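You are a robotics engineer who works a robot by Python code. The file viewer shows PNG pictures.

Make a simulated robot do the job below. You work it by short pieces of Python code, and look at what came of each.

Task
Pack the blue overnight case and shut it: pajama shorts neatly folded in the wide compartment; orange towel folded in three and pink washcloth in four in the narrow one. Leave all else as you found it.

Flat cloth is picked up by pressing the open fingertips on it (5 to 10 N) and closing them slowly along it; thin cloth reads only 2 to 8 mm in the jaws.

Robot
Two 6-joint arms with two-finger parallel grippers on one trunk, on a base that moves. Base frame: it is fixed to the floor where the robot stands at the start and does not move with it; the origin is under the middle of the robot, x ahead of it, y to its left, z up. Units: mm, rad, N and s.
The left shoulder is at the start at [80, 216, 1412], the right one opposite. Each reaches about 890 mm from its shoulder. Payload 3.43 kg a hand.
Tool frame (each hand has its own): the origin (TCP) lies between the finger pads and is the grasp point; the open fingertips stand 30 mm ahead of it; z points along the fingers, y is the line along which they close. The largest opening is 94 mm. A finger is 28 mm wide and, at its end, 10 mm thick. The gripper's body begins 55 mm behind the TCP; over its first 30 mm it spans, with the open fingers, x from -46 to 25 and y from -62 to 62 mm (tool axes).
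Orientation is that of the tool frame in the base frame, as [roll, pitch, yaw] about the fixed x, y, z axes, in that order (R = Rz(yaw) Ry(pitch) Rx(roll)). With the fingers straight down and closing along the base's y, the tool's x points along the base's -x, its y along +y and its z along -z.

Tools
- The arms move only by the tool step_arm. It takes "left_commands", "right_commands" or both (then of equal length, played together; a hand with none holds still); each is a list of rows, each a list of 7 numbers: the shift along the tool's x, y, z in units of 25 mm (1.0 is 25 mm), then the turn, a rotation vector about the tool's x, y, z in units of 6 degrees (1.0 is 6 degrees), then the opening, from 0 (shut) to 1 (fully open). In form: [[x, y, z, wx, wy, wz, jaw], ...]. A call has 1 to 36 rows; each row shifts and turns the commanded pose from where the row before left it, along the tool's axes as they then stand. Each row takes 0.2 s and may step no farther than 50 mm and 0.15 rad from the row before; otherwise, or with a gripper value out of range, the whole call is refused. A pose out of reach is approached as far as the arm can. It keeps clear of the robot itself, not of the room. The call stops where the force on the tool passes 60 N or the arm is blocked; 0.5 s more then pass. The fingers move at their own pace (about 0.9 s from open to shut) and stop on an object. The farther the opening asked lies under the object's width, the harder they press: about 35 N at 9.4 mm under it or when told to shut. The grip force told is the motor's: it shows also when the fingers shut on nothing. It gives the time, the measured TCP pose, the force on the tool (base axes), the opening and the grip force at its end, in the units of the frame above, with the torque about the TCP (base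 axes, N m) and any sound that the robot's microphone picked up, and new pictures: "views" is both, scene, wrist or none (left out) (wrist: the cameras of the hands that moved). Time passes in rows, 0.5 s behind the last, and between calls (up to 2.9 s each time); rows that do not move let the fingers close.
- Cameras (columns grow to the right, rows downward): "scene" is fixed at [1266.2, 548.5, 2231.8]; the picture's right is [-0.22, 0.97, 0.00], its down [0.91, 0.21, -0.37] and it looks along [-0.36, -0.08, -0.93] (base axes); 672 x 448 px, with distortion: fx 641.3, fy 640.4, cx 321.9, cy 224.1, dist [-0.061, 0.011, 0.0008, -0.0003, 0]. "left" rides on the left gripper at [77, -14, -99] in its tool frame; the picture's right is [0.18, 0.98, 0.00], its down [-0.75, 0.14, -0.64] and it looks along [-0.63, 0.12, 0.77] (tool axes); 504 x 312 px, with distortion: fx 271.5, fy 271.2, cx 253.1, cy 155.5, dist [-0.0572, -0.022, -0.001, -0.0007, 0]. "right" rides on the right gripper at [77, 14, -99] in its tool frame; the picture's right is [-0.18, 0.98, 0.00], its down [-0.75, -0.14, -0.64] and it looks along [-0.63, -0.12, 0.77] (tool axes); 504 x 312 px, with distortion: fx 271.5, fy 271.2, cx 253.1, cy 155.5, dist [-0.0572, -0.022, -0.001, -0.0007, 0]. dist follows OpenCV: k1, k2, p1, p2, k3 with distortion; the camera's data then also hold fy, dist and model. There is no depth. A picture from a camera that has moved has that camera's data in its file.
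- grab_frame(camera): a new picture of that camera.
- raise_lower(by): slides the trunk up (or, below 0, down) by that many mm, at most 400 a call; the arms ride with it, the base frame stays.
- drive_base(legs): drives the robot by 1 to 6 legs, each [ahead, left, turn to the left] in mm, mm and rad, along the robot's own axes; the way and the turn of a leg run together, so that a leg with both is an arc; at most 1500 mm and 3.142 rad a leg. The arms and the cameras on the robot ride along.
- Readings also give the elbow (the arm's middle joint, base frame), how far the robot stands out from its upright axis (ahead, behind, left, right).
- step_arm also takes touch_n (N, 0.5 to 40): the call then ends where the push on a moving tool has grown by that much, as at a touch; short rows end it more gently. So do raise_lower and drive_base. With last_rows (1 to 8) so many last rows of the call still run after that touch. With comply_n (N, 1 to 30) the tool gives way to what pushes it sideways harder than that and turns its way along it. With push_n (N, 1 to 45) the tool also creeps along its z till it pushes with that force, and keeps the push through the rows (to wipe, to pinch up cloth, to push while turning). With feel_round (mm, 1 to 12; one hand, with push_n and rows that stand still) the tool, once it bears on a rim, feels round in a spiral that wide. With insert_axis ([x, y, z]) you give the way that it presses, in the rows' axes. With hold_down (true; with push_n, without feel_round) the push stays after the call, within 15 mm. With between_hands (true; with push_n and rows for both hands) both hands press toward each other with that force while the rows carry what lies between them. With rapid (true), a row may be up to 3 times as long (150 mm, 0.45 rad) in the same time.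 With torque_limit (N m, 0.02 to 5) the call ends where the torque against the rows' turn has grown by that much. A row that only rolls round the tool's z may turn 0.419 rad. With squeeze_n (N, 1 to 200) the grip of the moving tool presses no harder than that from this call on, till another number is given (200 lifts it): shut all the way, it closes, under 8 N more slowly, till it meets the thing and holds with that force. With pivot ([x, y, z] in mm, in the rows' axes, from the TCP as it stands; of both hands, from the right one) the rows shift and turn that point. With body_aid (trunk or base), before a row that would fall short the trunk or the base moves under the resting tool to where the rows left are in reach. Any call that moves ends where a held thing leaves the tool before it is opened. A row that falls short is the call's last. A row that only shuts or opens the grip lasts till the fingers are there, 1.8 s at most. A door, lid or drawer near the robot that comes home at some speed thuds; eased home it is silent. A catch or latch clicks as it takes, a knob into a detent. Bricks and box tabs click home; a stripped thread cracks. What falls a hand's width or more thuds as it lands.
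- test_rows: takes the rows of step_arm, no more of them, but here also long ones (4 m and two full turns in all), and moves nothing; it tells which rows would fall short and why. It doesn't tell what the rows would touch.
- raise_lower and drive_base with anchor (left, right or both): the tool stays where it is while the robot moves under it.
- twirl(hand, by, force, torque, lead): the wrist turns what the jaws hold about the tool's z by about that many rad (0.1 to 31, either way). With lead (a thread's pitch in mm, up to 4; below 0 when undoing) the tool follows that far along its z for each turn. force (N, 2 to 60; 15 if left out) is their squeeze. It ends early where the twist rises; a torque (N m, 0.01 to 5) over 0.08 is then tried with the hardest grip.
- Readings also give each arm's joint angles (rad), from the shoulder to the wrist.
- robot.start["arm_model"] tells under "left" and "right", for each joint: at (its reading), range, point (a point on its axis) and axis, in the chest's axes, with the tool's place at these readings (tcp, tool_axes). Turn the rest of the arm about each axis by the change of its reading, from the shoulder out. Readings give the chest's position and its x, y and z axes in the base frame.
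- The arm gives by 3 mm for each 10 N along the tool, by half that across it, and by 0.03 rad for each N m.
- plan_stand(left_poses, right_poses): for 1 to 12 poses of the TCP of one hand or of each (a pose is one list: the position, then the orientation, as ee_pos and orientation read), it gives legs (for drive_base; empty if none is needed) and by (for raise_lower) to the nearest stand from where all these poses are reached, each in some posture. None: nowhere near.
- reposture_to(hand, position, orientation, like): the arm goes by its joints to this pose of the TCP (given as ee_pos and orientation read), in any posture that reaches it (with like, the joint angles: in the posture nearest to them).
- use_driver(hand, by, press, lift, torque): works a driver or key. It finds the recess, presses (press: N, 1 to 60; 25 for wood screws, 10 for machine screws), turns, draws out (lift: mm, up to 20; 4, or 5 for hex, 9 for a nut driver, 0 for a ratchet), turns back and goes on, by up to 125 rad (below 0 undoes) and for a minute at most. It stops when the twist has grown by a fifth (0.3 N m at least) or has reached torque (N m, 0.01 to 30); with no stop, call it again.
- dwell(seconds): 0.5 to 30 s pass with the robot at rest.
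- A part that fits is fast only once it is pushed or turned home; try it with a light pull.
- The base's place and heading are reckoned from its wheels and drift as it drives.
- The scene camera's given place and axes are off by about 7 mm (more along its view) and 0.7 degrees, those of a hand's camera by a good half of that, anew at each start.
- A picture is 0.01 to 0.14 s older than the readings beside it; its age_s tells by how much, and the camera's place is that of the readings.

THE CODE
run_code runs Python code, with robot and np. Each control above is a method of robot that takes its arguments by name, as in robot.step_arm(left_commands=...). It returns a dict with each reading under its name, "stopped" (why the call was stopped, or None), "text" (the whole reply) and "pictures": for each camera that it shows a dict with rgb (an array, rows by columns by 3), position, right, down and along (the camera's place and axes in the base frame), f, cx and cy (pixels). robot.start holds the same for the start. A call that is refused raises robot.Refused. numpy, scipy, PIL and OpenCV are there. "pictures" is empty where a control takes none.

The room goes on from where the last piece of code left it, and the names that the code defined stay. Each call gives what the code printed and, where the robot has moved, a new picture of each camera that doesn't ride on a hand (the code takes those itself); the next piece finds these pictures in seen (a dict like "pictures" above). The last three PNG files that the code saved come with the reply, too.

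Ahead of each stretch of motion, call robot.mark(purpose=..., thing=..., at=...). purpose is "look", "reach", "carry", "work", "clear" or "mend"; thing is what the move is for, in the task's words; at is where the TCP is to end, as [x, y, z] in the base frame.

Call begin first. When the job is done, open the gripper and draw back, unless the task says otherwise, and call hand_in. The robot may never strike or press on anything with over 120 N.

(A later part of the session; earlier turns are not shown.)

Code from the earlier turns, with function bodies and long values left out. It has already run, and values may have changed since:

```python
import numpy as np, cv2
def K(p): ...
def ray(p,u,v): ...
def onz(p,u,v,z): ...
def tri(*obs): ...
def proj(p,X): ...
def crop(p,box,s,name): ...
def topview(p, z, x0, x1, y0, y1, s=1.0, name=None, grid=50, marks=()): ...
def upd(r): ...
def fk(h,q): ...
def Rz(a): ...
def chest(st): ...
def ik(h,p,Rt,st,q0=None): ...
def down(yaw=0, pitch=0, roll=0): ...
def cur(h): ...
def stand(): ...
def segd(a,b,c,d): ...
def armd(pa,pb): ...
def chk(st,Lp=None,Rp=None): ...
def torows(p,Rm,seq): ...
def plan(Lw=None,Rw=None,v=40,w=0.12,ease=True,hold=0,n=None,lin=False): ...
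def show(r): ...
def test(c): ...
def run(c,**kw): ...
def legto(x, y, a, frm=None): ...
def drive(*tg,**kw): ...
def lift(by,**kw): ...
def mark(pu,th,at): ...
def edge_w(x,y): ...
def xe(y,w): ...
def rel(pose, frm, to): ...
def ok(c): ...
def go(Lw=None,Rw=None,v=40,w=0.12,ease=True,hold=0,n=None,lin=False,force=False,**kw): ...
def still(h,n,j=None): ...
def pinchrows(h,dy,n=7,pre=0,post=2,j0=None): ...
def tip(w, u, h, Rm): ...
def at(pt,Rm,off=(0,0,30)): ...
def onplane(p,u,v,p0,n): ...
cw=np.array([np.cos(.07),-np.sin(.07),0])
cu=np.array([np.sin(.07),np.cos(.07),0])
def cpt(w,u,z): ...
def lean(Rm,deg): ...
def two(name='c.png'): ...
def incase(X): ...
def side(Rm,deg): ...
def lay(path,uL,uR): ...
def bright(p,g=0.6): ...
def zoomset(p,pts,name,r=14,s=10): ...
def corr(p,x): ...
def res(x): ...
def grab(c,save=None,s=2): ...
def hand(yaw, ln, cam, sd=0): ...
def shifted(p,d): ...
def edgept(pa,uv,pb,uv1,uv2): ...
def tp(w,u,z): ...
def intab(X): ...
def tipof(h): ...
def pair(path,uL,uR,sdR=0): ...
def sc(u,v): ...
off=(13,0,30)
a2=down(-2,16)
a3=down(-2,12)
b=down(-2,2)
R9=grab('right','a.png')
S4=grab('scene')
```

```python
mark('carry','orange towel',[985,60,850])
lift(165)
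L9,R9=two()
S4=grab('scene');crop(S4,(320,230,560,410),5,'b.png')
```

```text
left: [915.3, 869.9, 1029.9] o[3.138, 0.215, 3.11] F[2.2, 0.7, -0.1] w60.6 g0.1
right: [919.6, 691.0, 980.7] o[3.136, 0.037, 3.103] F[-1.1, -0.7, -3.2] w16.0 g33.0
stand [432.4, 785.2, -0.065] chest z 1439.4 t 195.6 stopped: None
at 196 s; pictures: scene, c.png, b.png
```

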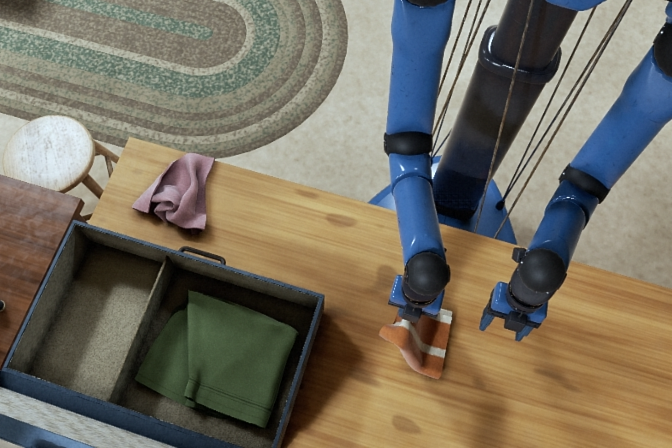

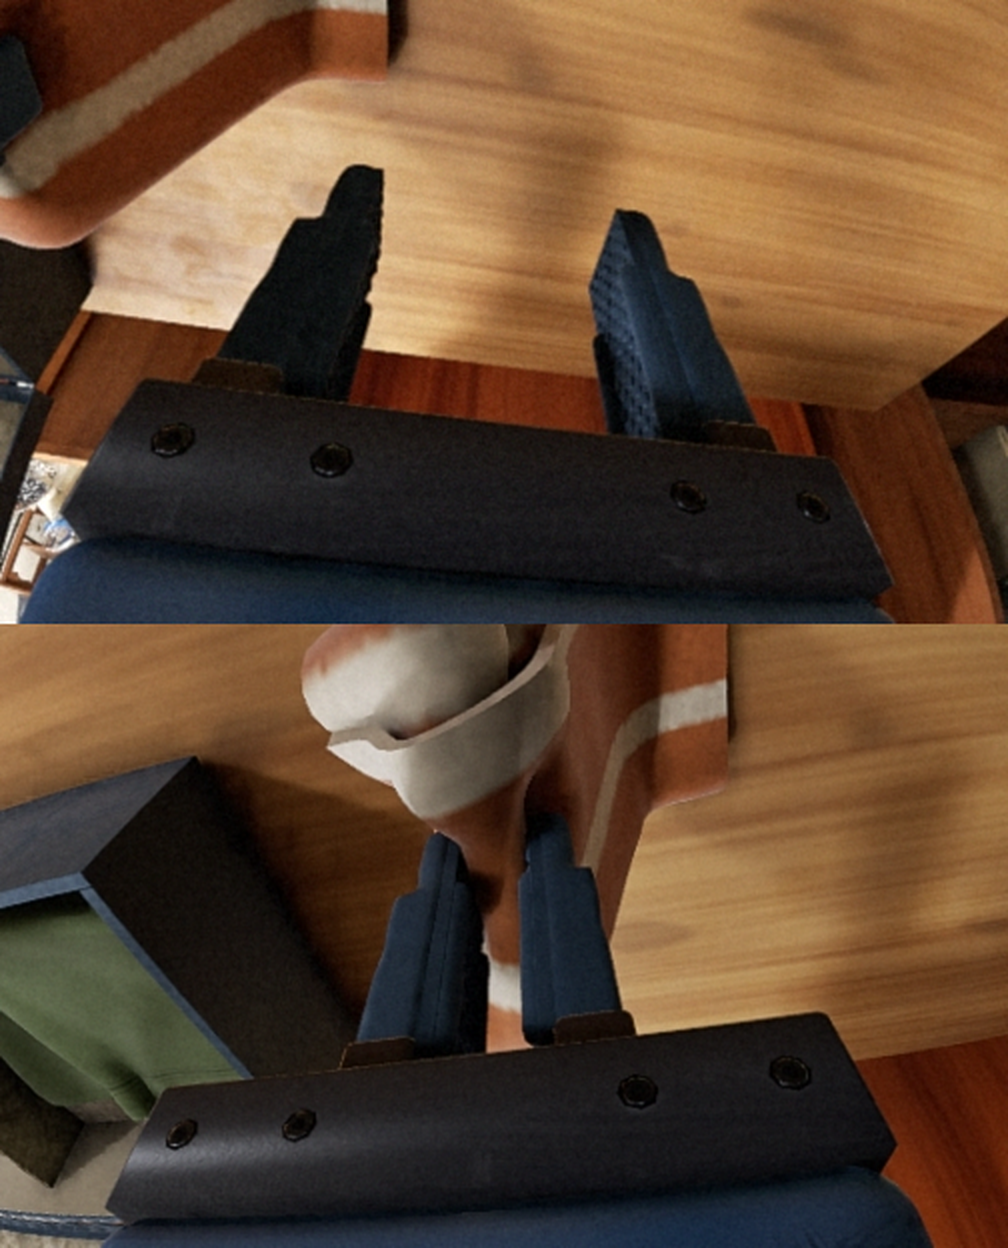

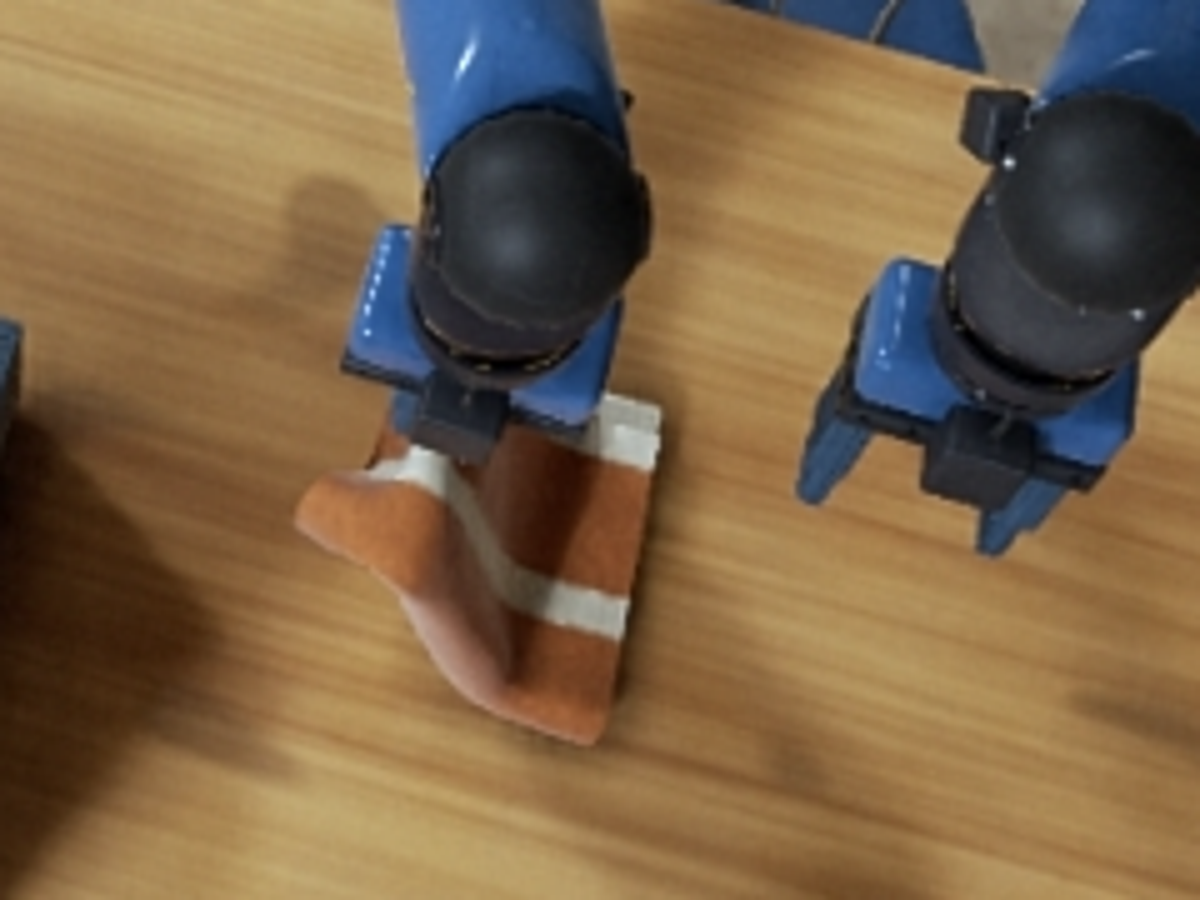

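```python
print('case corner',incase(onz(R9,97.5,66.5,780)),incase(onz(R9,41,125.5,890)))
w1=lean(down(-8),10);w2=lean(down(-45),19);w3=hand(-4,17,-1)
go(None,[(at([940,688,1025],w1),w1),(at([1030,655,1100],w2),w2),(at([1135,570,1138],w3),w3)],v=28,w=.11)
L9,R9=two()
S4=grab('scene');crop(S4,(280,250,520,448),5,'b.png')
```

```text
case corner [ 12. 619. 780.] [ 15.7 612.3 890. ]
TEST FAIL 19 rows: right hand would fall short: row 4 (row 4: joint 5 at its end (1 is at the shoulder); short by 12.0 mm and 0.035 rad; another posture of the arm reaches the last pose; with body_aid the robot looks for a place from which the rows are in reach)
Traceback (most recent call last):
  File "code91", line 4, in <module>
    go(None,[(at([940,688,1025],w1),w1),(at([1030,655,1100],w2),w2),(at([1135,570,1138],w3),w3)],v=28,w=.11)
    ~~^^^^^^^^^^^^^^^^^^^^^^^^^^^^^^^^^^^^^^^^^^^^^^^^^^^^^^^^^^^^^^^^^^^^^^^^^^^^^^^^^^^^^^^^^^^^^^^^^^^^^^
  File "code10", line 8, in go
    if not ok(c) and not force: raise RuntimeError('would fall short')
                                ^^^^^^^^^^^^^^^^^^^^^^^^^^^^^^^^^^^^^^
RuntimeError: would fall short
at 196 s; pictures: scene
```

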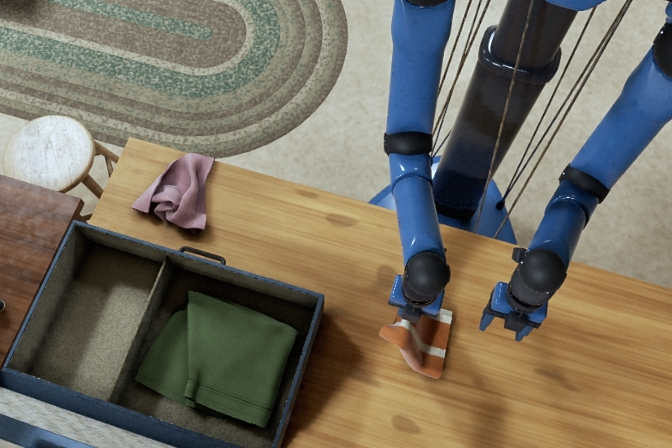

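```python
w1=lean(down(-8),16);w2=lean(down(-45),22);w3=hand(-4,17,-1)
go(None,[(at([950,688,1020],w1),w1),(at([1040,655,1100],w2),w2),(at([1135,570,1138],w3),w3)],v=28,w=.11)
L9,R9=two()
S4=grab('scene');crop(S4,(280,250,520,448),5,'b.png')
```

```text
left: [915.6, 870.0, 1030.7] o[3.138, 0.215, 3.11] F[2.3, 0.3, 0.3] w60.6 g0.0
right: [1127.2, 571.5, 1167.7] o[2.845, 0.005, 1.501] F[-3.1, 1.1, -2.5] w12.0 g25.4
stand [432.4, 785.2, -0.065] chest z 1439.4 t 200.2 stopped: None
  | right joints allow a turn about the tool's z of: [1.222, -4.538]
at 201 s; pictures: scene, c.png, b.png
```

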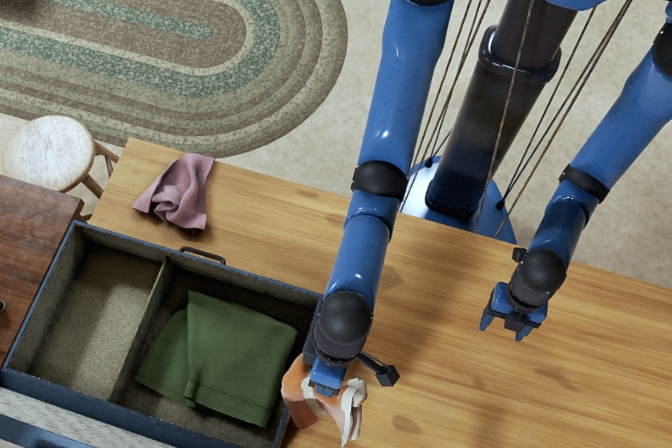

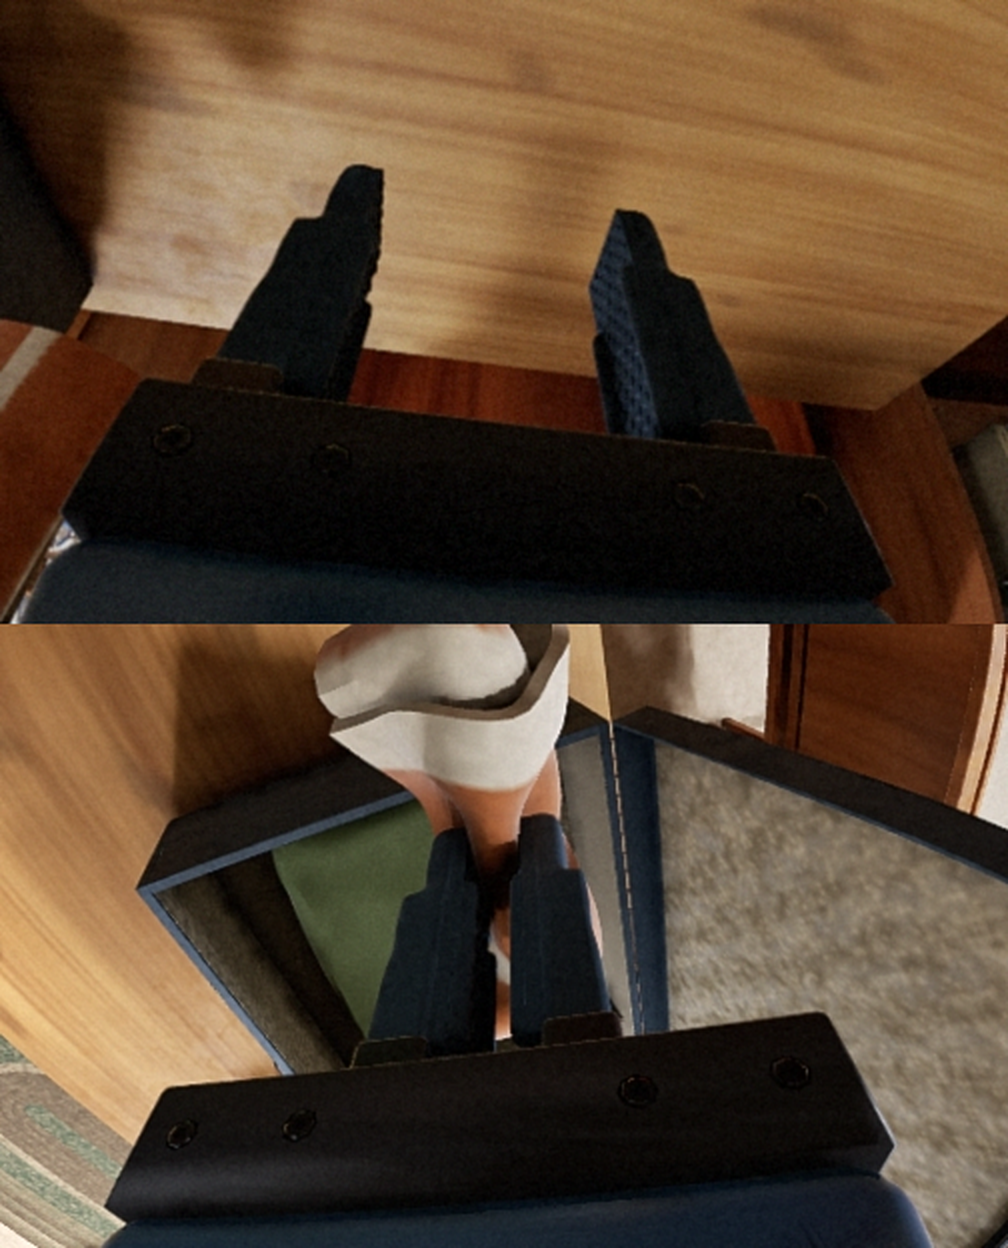

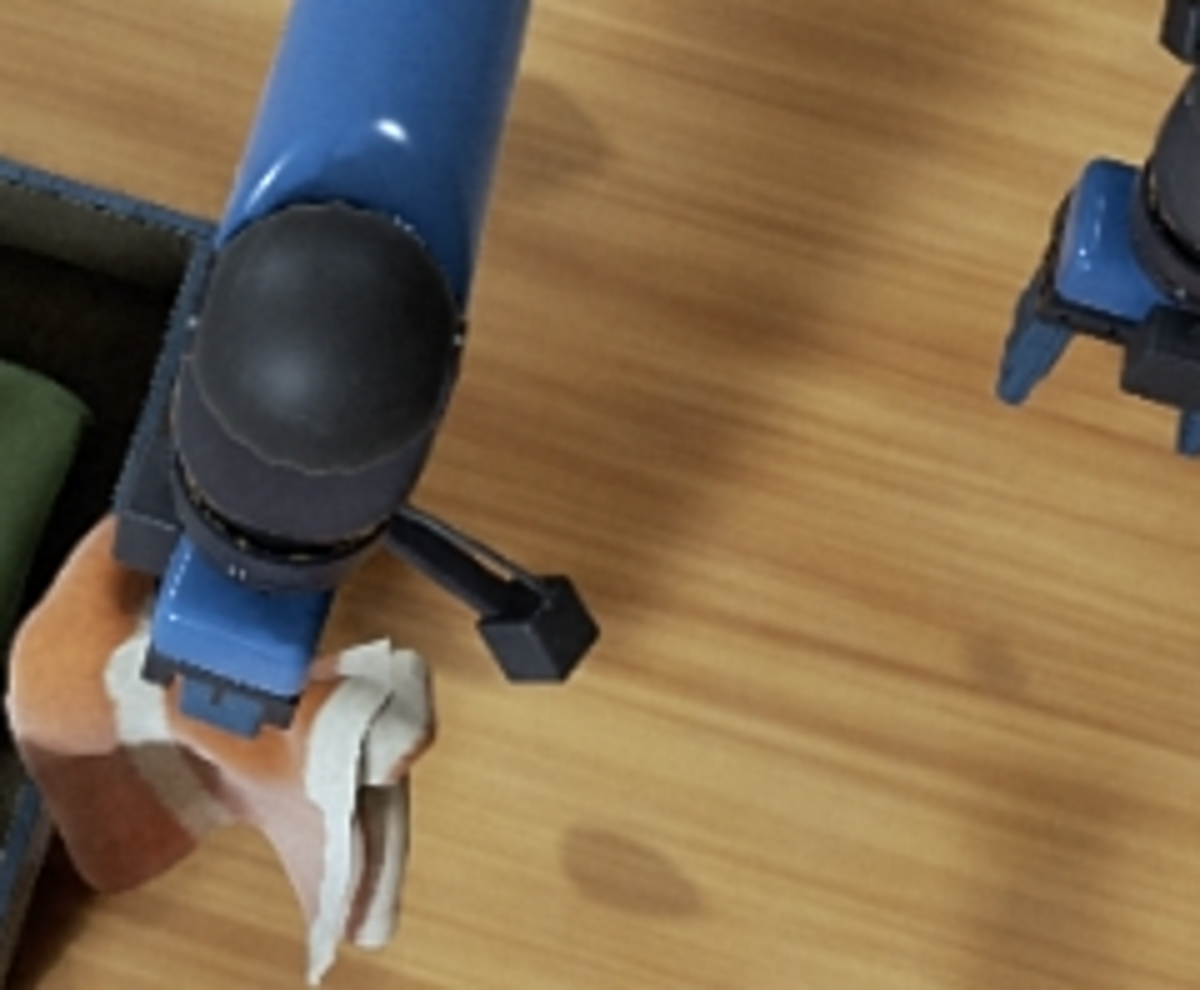

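```python
s0=stand()
tg=np.array([s0[0],s0[1],0])-cu*465+cw*32
print(tg,edge_w(tg[0],tg[1]))
drive((tg[0],tg[1],-4))
print(incase(tipof('right')))
L9,R9=two()
S4=grab('scene');crop(bright(S4,.7),(0,200,280,448),5,'b.png')
```

```text
[431.798 319.101   0.   ] -170.28034497214847
left: [913.5, 409.4, 1030.5] o[3.138, 0.215, 3.112] F[0.9, 0.3, 0.3] w60.6 g0.1
right: [1124.9, 112.0, 1167.7] o[2.847, 0.007, 1.503] F[-2.3, -1.1, -1.4] w12.0 g25.0
stand [429.2, 326.5, -0.067] chest z 1439.4 t 204.8 stopped: None
[ 252.7  236.5 1139. ]
at 206 s; pictures: scene, c.png, b.png
```

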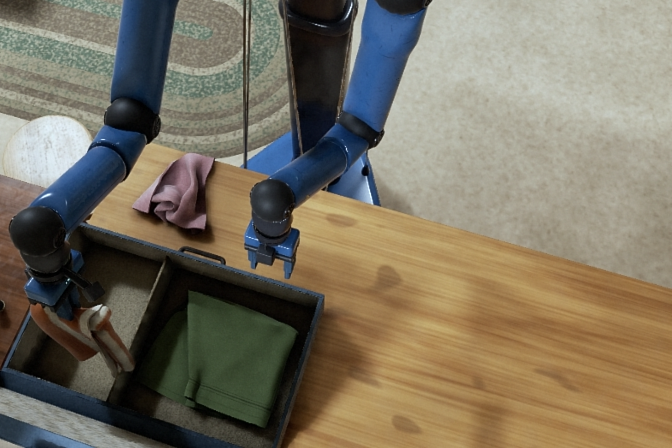

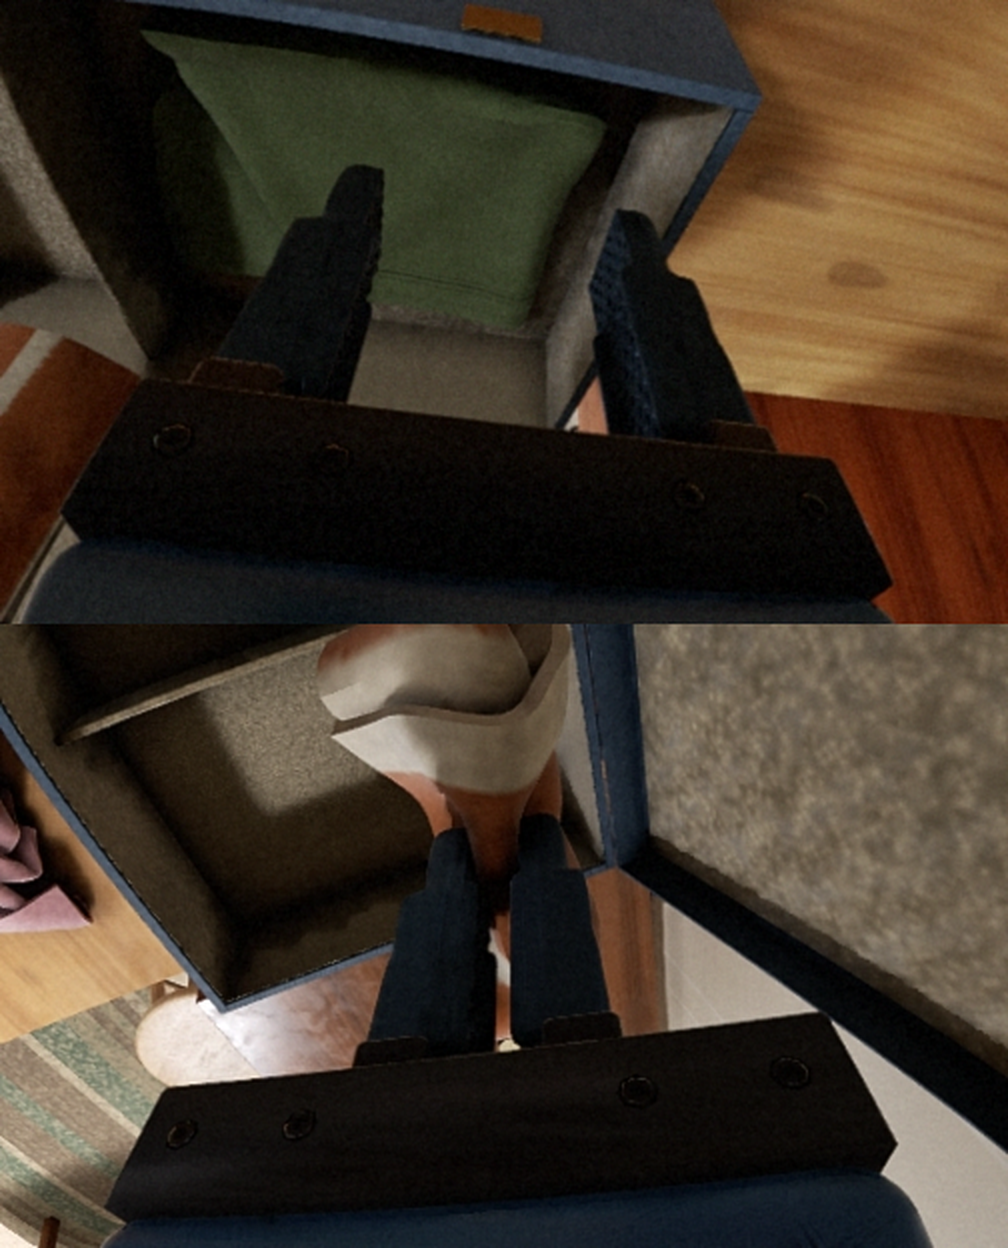

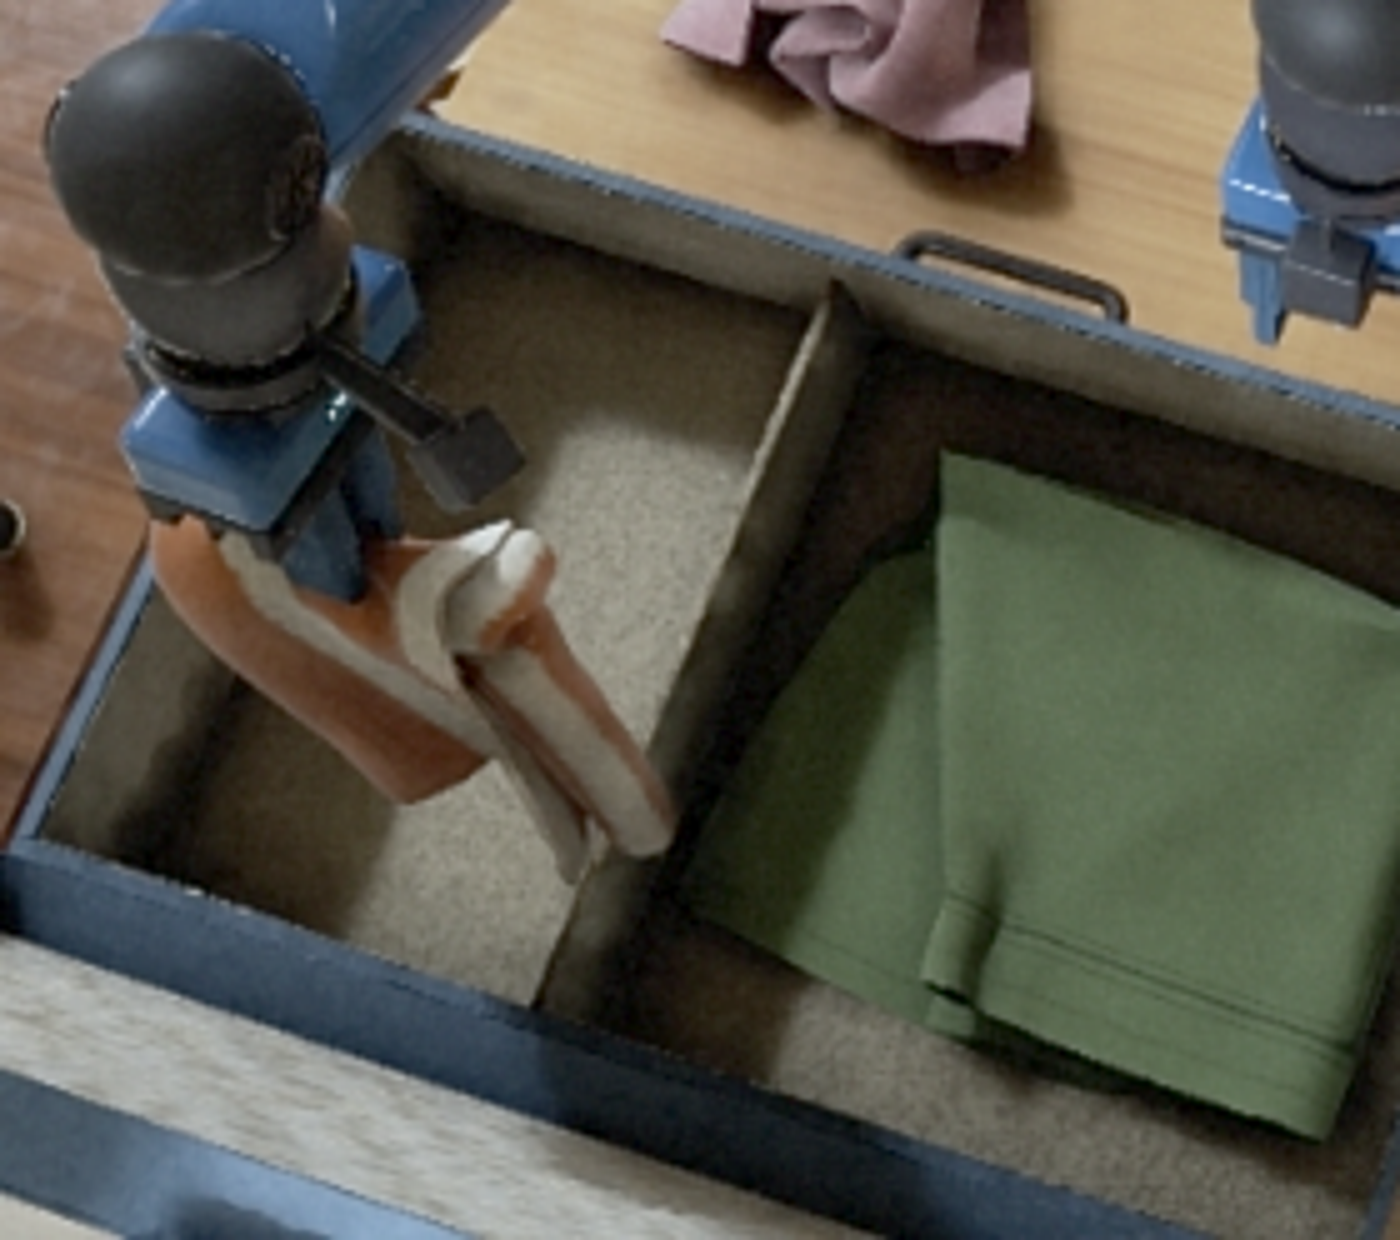

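```python
print('FL',incase(onz(L9,380,49,890)),'front rim',incase(onz(L9,100,12,890)),'left back',incase(onz(L9,283,213,890)),'div back',incase(onz(L9,75,179,875)))
print('FR outer',incase(onz(R9,110,194,890)),'FR in',incase(onz(R9,111,189,890)),'BR',incase(onz(R9,305,122,890)),'div front',incase(onz(R9,30,60,875)),'div',incase(onz(R9,160,8,875)),'front in',incase(onz(R9,0,35,890)),'back in',incase(onz(R9,285,0,890)))
print('floor FR',incase(onz(R9,118,150,788)))
print('scene',[incase(onz(S4,u,v,z)) for u,v,z in((324.5,295,890),(74,220.5,890),(167,256,875),(1,369,890))])
print('towel bottom',[incase(onz(S4,u/5,200+v/5,920)) for u,v in((405,803),(572,883),(650,855),(495,762))], 'tips',incase(onz(S4,325/5,200+590/5,1141)))
```

```text
FL [ 16.2 631.6 890. ] front rim [ 39.1 393.4 890. ] left back [347.3 647.5 890. ] div back [359.3 279.2 875. ]
FR outer [ 32.4  26.9 890. ] FR in [ 39.1  36.2 890. ] BR [389.6  41.8 890. ] div front [ 40.5 257.  875. ] div [216.6 268.4 875. ] front in [ 30.  298.9 890. ] back in [375.3 242.3 890. ]
floor FR [ 45.   44.5 788. ]
scene [array([ -1.6, 579.1, 890. ]), array([ -1.5, -17.1, 890. ]), array([ 11.5, 214.3, 875. ]), array([352.3, -23. , 890. ])]
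towel bottom [array([286.2, 144.9, 920. ]), array([295.4, 223.9, 920. ]), array([275.4, 250. , 920. ]), array([259.5, 173.7, 920. ])] tips [ 238.2  177.1 1141. ]
at 206 s; pictures: none, as the robot has not moved
```

```python
Cc=cpt(32,27,0);ang=np.radians(-1.9);cw=np.array([np.cos(ang),np.sin(ang),0]);cu=np.array([-np.sin(ang),np.cos(ang),0])
print(incase(tipof('right')))
def layR(path,u,yaw=-1.9): return [(at(cpt(w,u,z),hand(yaw,ln,-1)),hand(yaw,ln,-1)) for w,z,ln in path]
go(None,[(at(cpt(240,130,1138),hand(-2,17,-1)),hand(-2,17,-1))]+layR([(262,1095,18),(288,1035,20),(262,990,17),(205,930,10)],112),v=22)
R9=grab('right','a.png')
S4=grab('scene');crop(bright(S4,.7),(0,200,280,448),5,'b.png')
```

```text
[ 228.2  201.2 1139. ]
left: [913.2, 407.6, 1030.8] o[3.138, 0.215, 3.112] F[1.2, -0.2, 0.2] w60.6 g0.0
right: [1102.8, 21.1, 958.8] o[2.965, -0.002, 1.538] F[-1.1, -0.4, -0.5] w11.8 g24.8
stand [429.2, 326.3, -0.067] chest z 1439.4 t 210.4 stopped: None
  | right joints allow a turn about the tool's z of: [1.396, -4.363]
at 211 s; pictures: scene, a.png, b.png
```

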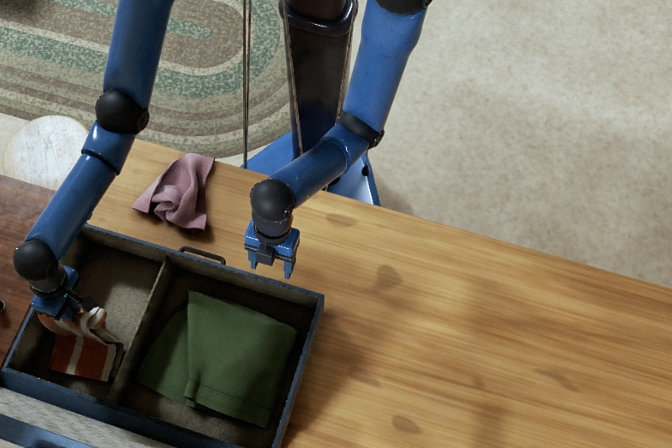

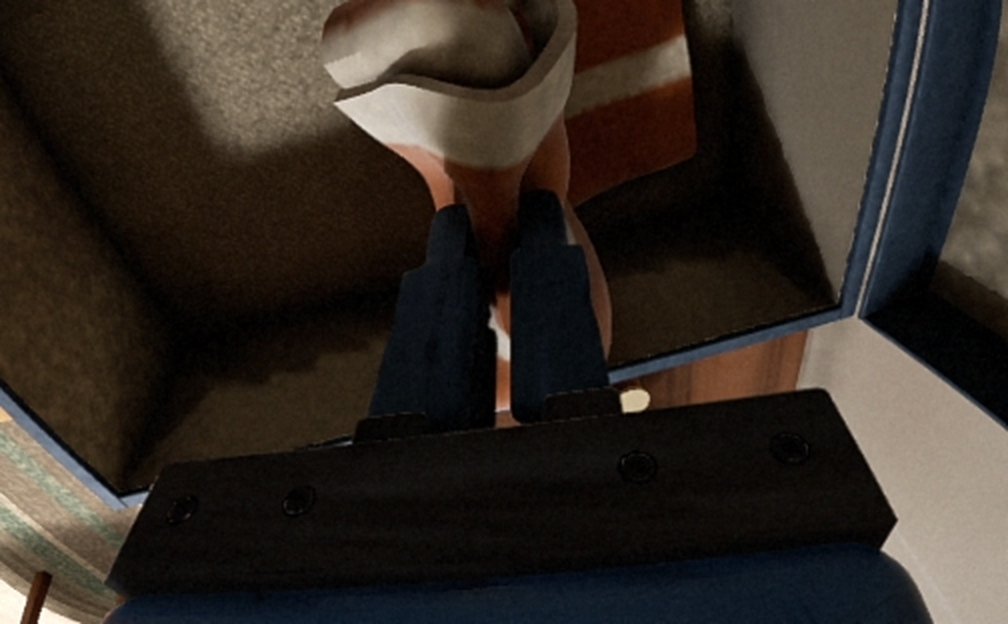

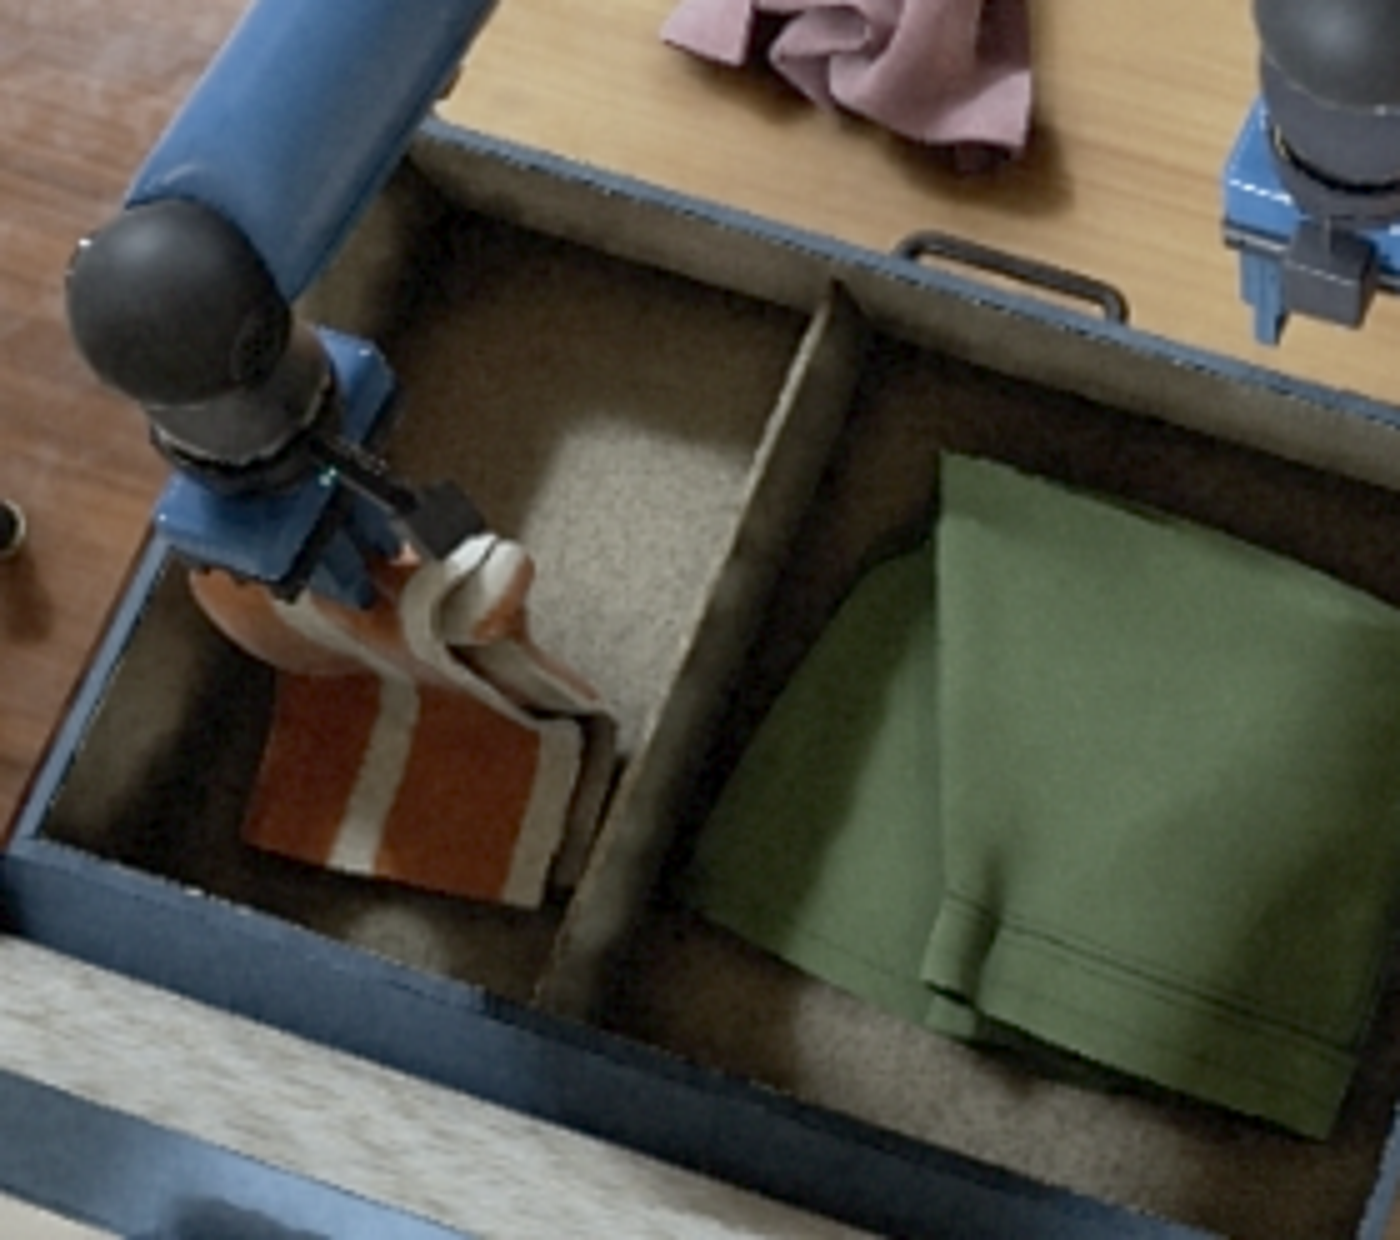

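```python
go(None,layR([(150,868,5),(104,813,0)],113),v=16)
R9=grab('right');crop(bright(R9,.55),(0,0,504,312),2,'a.png')
S4=grab('scene');crop(bright(S4,.7),(0,200,280,448),5,'b.png')
```

```text
left: [912.9, 407.8, 1030.9] o[3.138, 0.215, 3.112] F[1.1, -0.1, 0.1] w60.6 g0.0
right: [1006.5, 27.4, 843.6] o[3.14, 0.0, 1.537] F[-0.9, -1.5, 3.2] w11.4 g23.5
stand [429.2, 326.3, -0.067] chest z 1439.5 t 213.5 stopped: None
  | right joints allow a turn about the tool's z of: [1.396, -4.363]
at 213 s; pictures: scene, a.png, b.png
```

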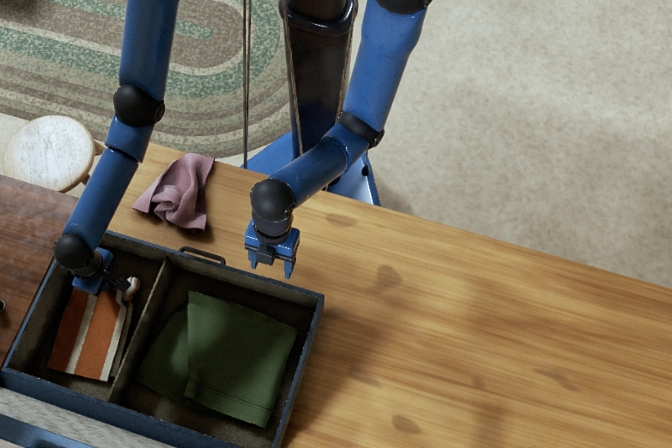

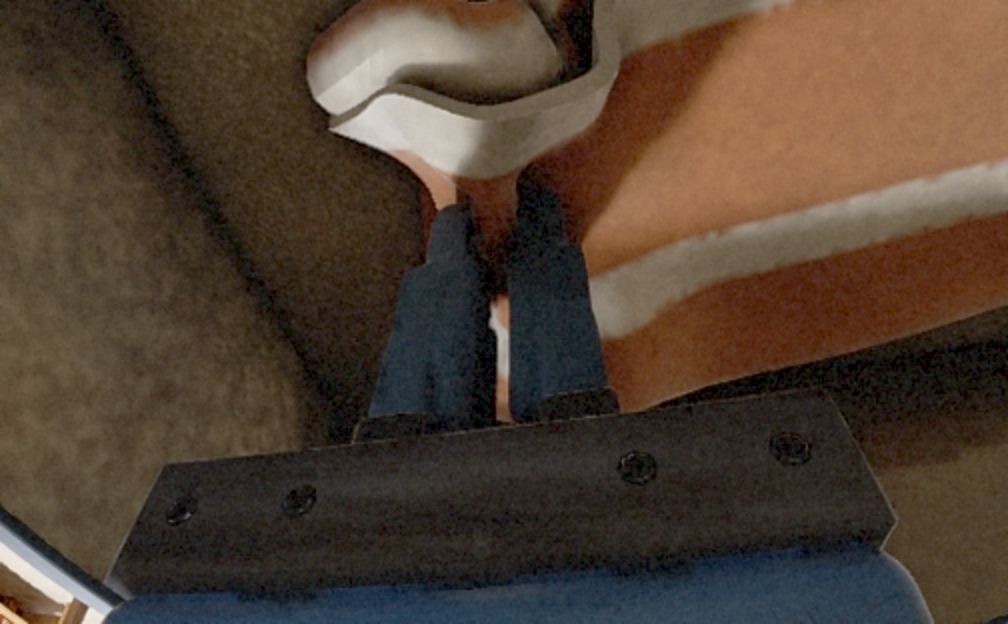

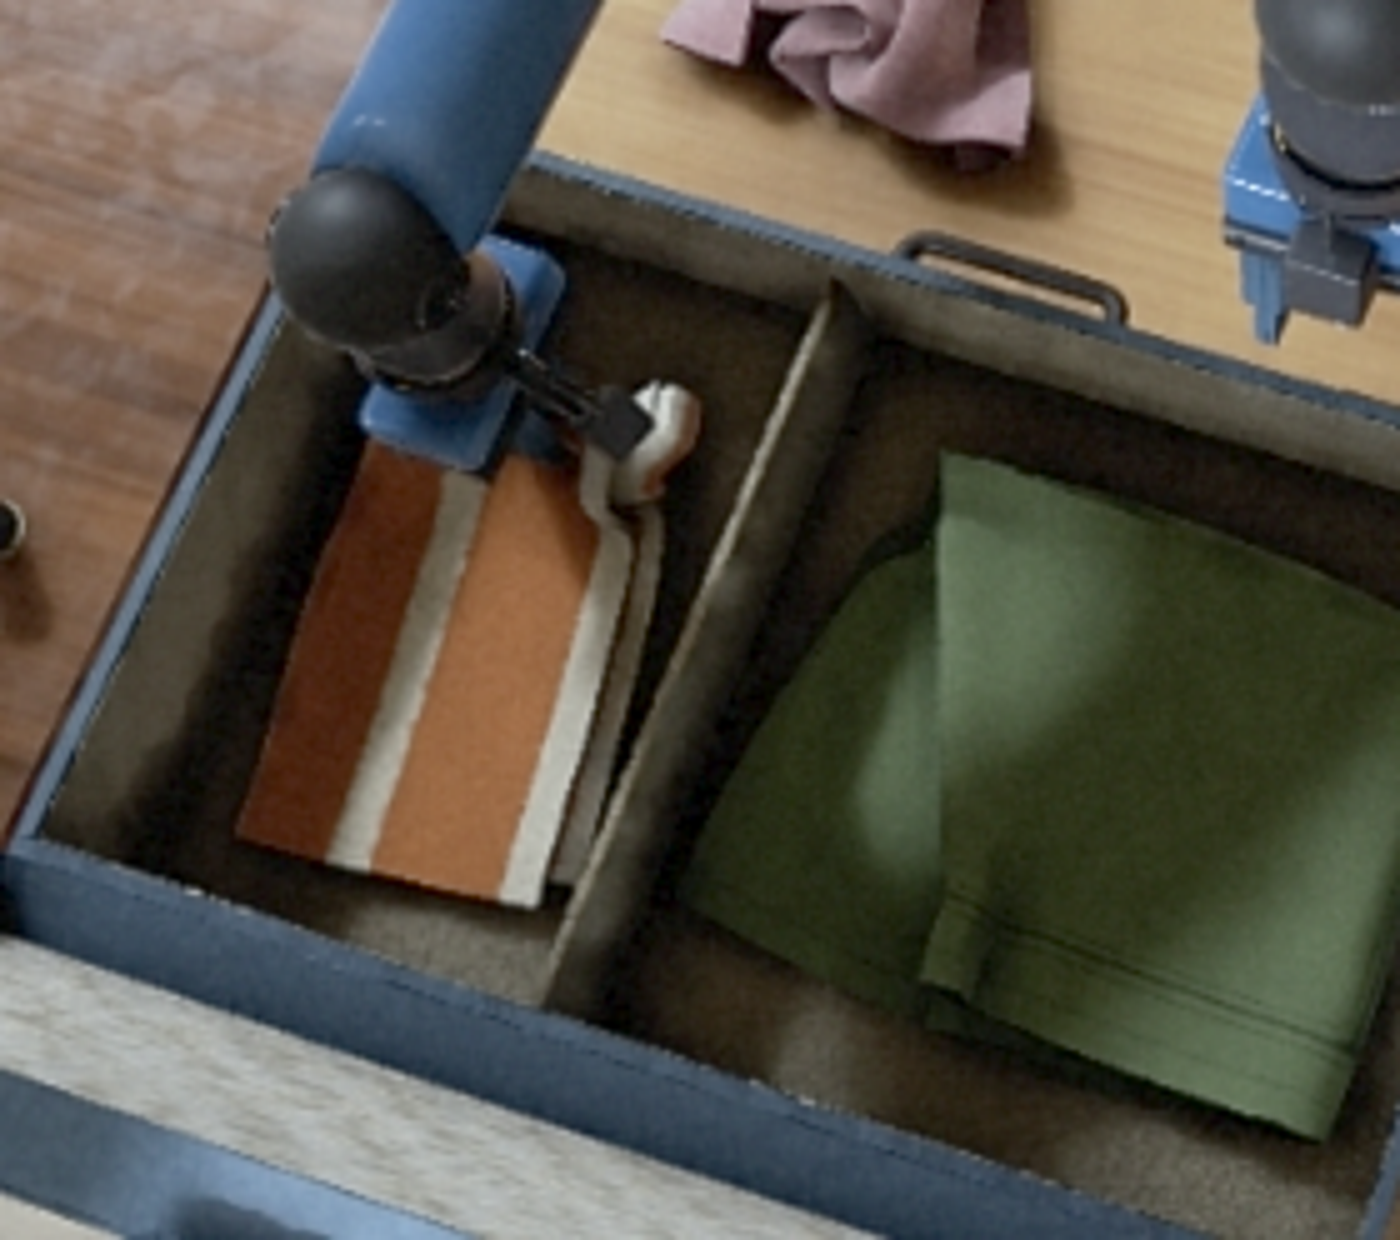

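```python
mark('clear','orange towel',cpt(90,113,960))
b=hand(-1.9,0,-1)
go(None,[(at(cpt(84,113,813),b),b,.64)],n=6,ease=False,hold=1)
go(None,[(at(cpt(84,113,870),b),b,.64),(at(cpt(60,125,935),hand(-1.9,6,-1)),hand(-1.9,6,-1),.64)],v=25)
R9=grab('right');crop(bright(R9,.55),(0,0,504,312),2,'a.png')
S4=grab('scene');crop(bright(S4,.7),(0,200,280,448),5,'b.png')
```

```text
left: [913.2, 407.7, 1030.8] o[3.138, 0.215, 3.112] F[1.1, -0.1, 0.2] w60.6 g0.0
right: [986.4, 27.9, 842.8] o[-3.14, 0.003, 1.539] F[-0.2, -1.4, -1.4] w59.9 g0.1
stand [429.2, 326.3, -0.067] chest z 1439.4 t 215.0 stopped: None
  | right joints allow a turn about the tool's z of: [1.571, -4.363]
left: [913.3, 407.6, 1030.8] o[3.138, 0.215, 3.112] F[1.0, -0.1, 0.1] w60.6 g0.1
right: [959.7, 40.3, 965.0] o[3.037, -0.005, 1.539] F[-2.0, -0.2, -1.0] w59.9 g0.1
stand [429.2, 326.3, -0.067] chest z 1439.4 t 217.1 stopped: None
  | right joints allow a turn about the tool's z of: [1.396, -4.363]
at 217 s; pictures: scene, a.png, b.png
```

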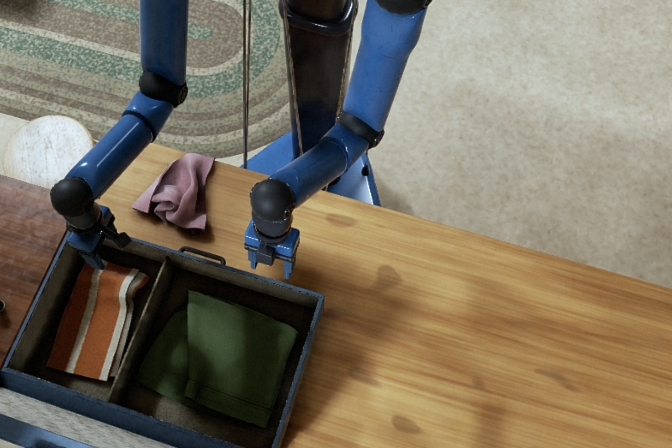

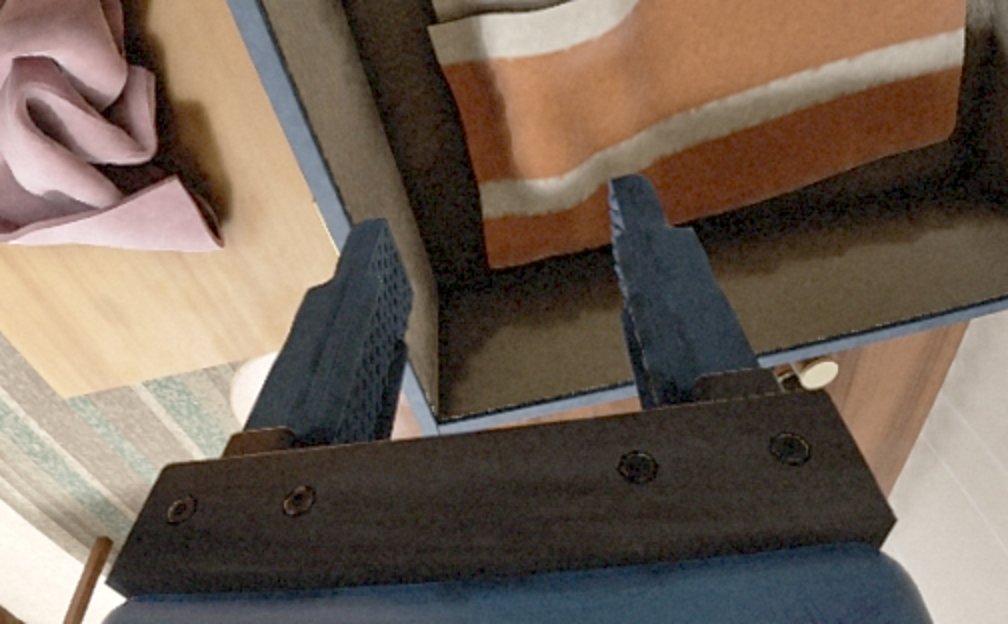

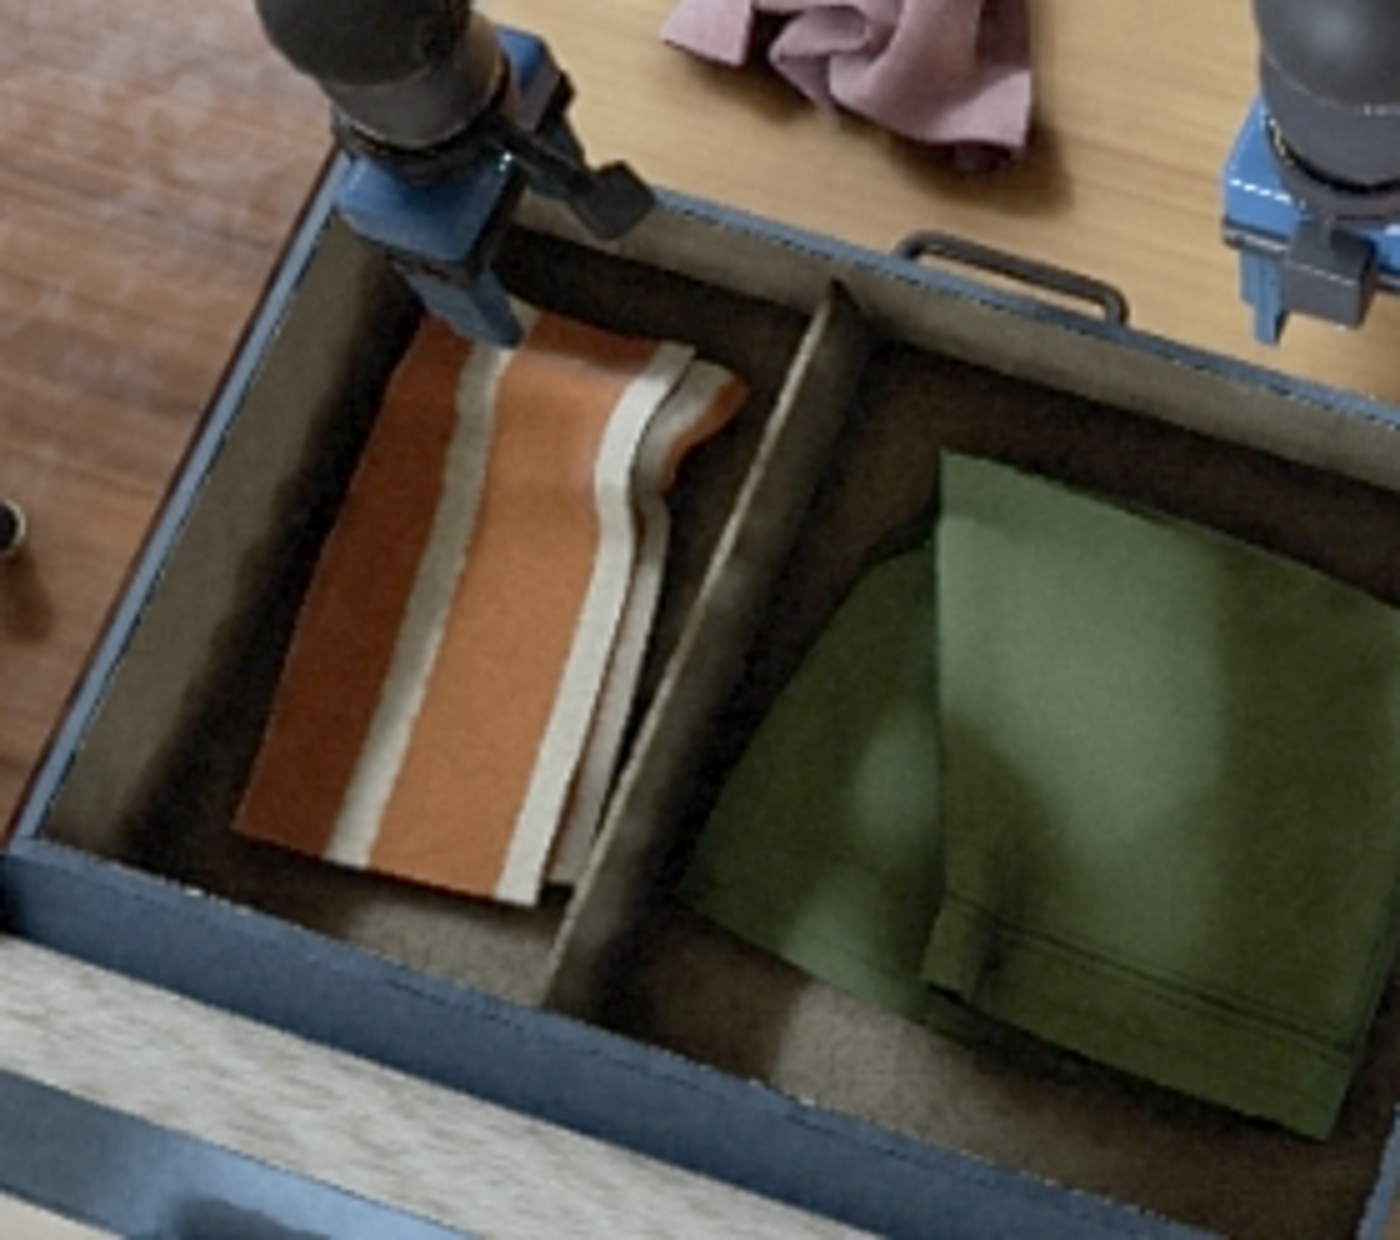

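```python
S=grab('scene','s.png')
import inspect
two()
```

```text
at 217 s; pictures: s.png, c.png
```

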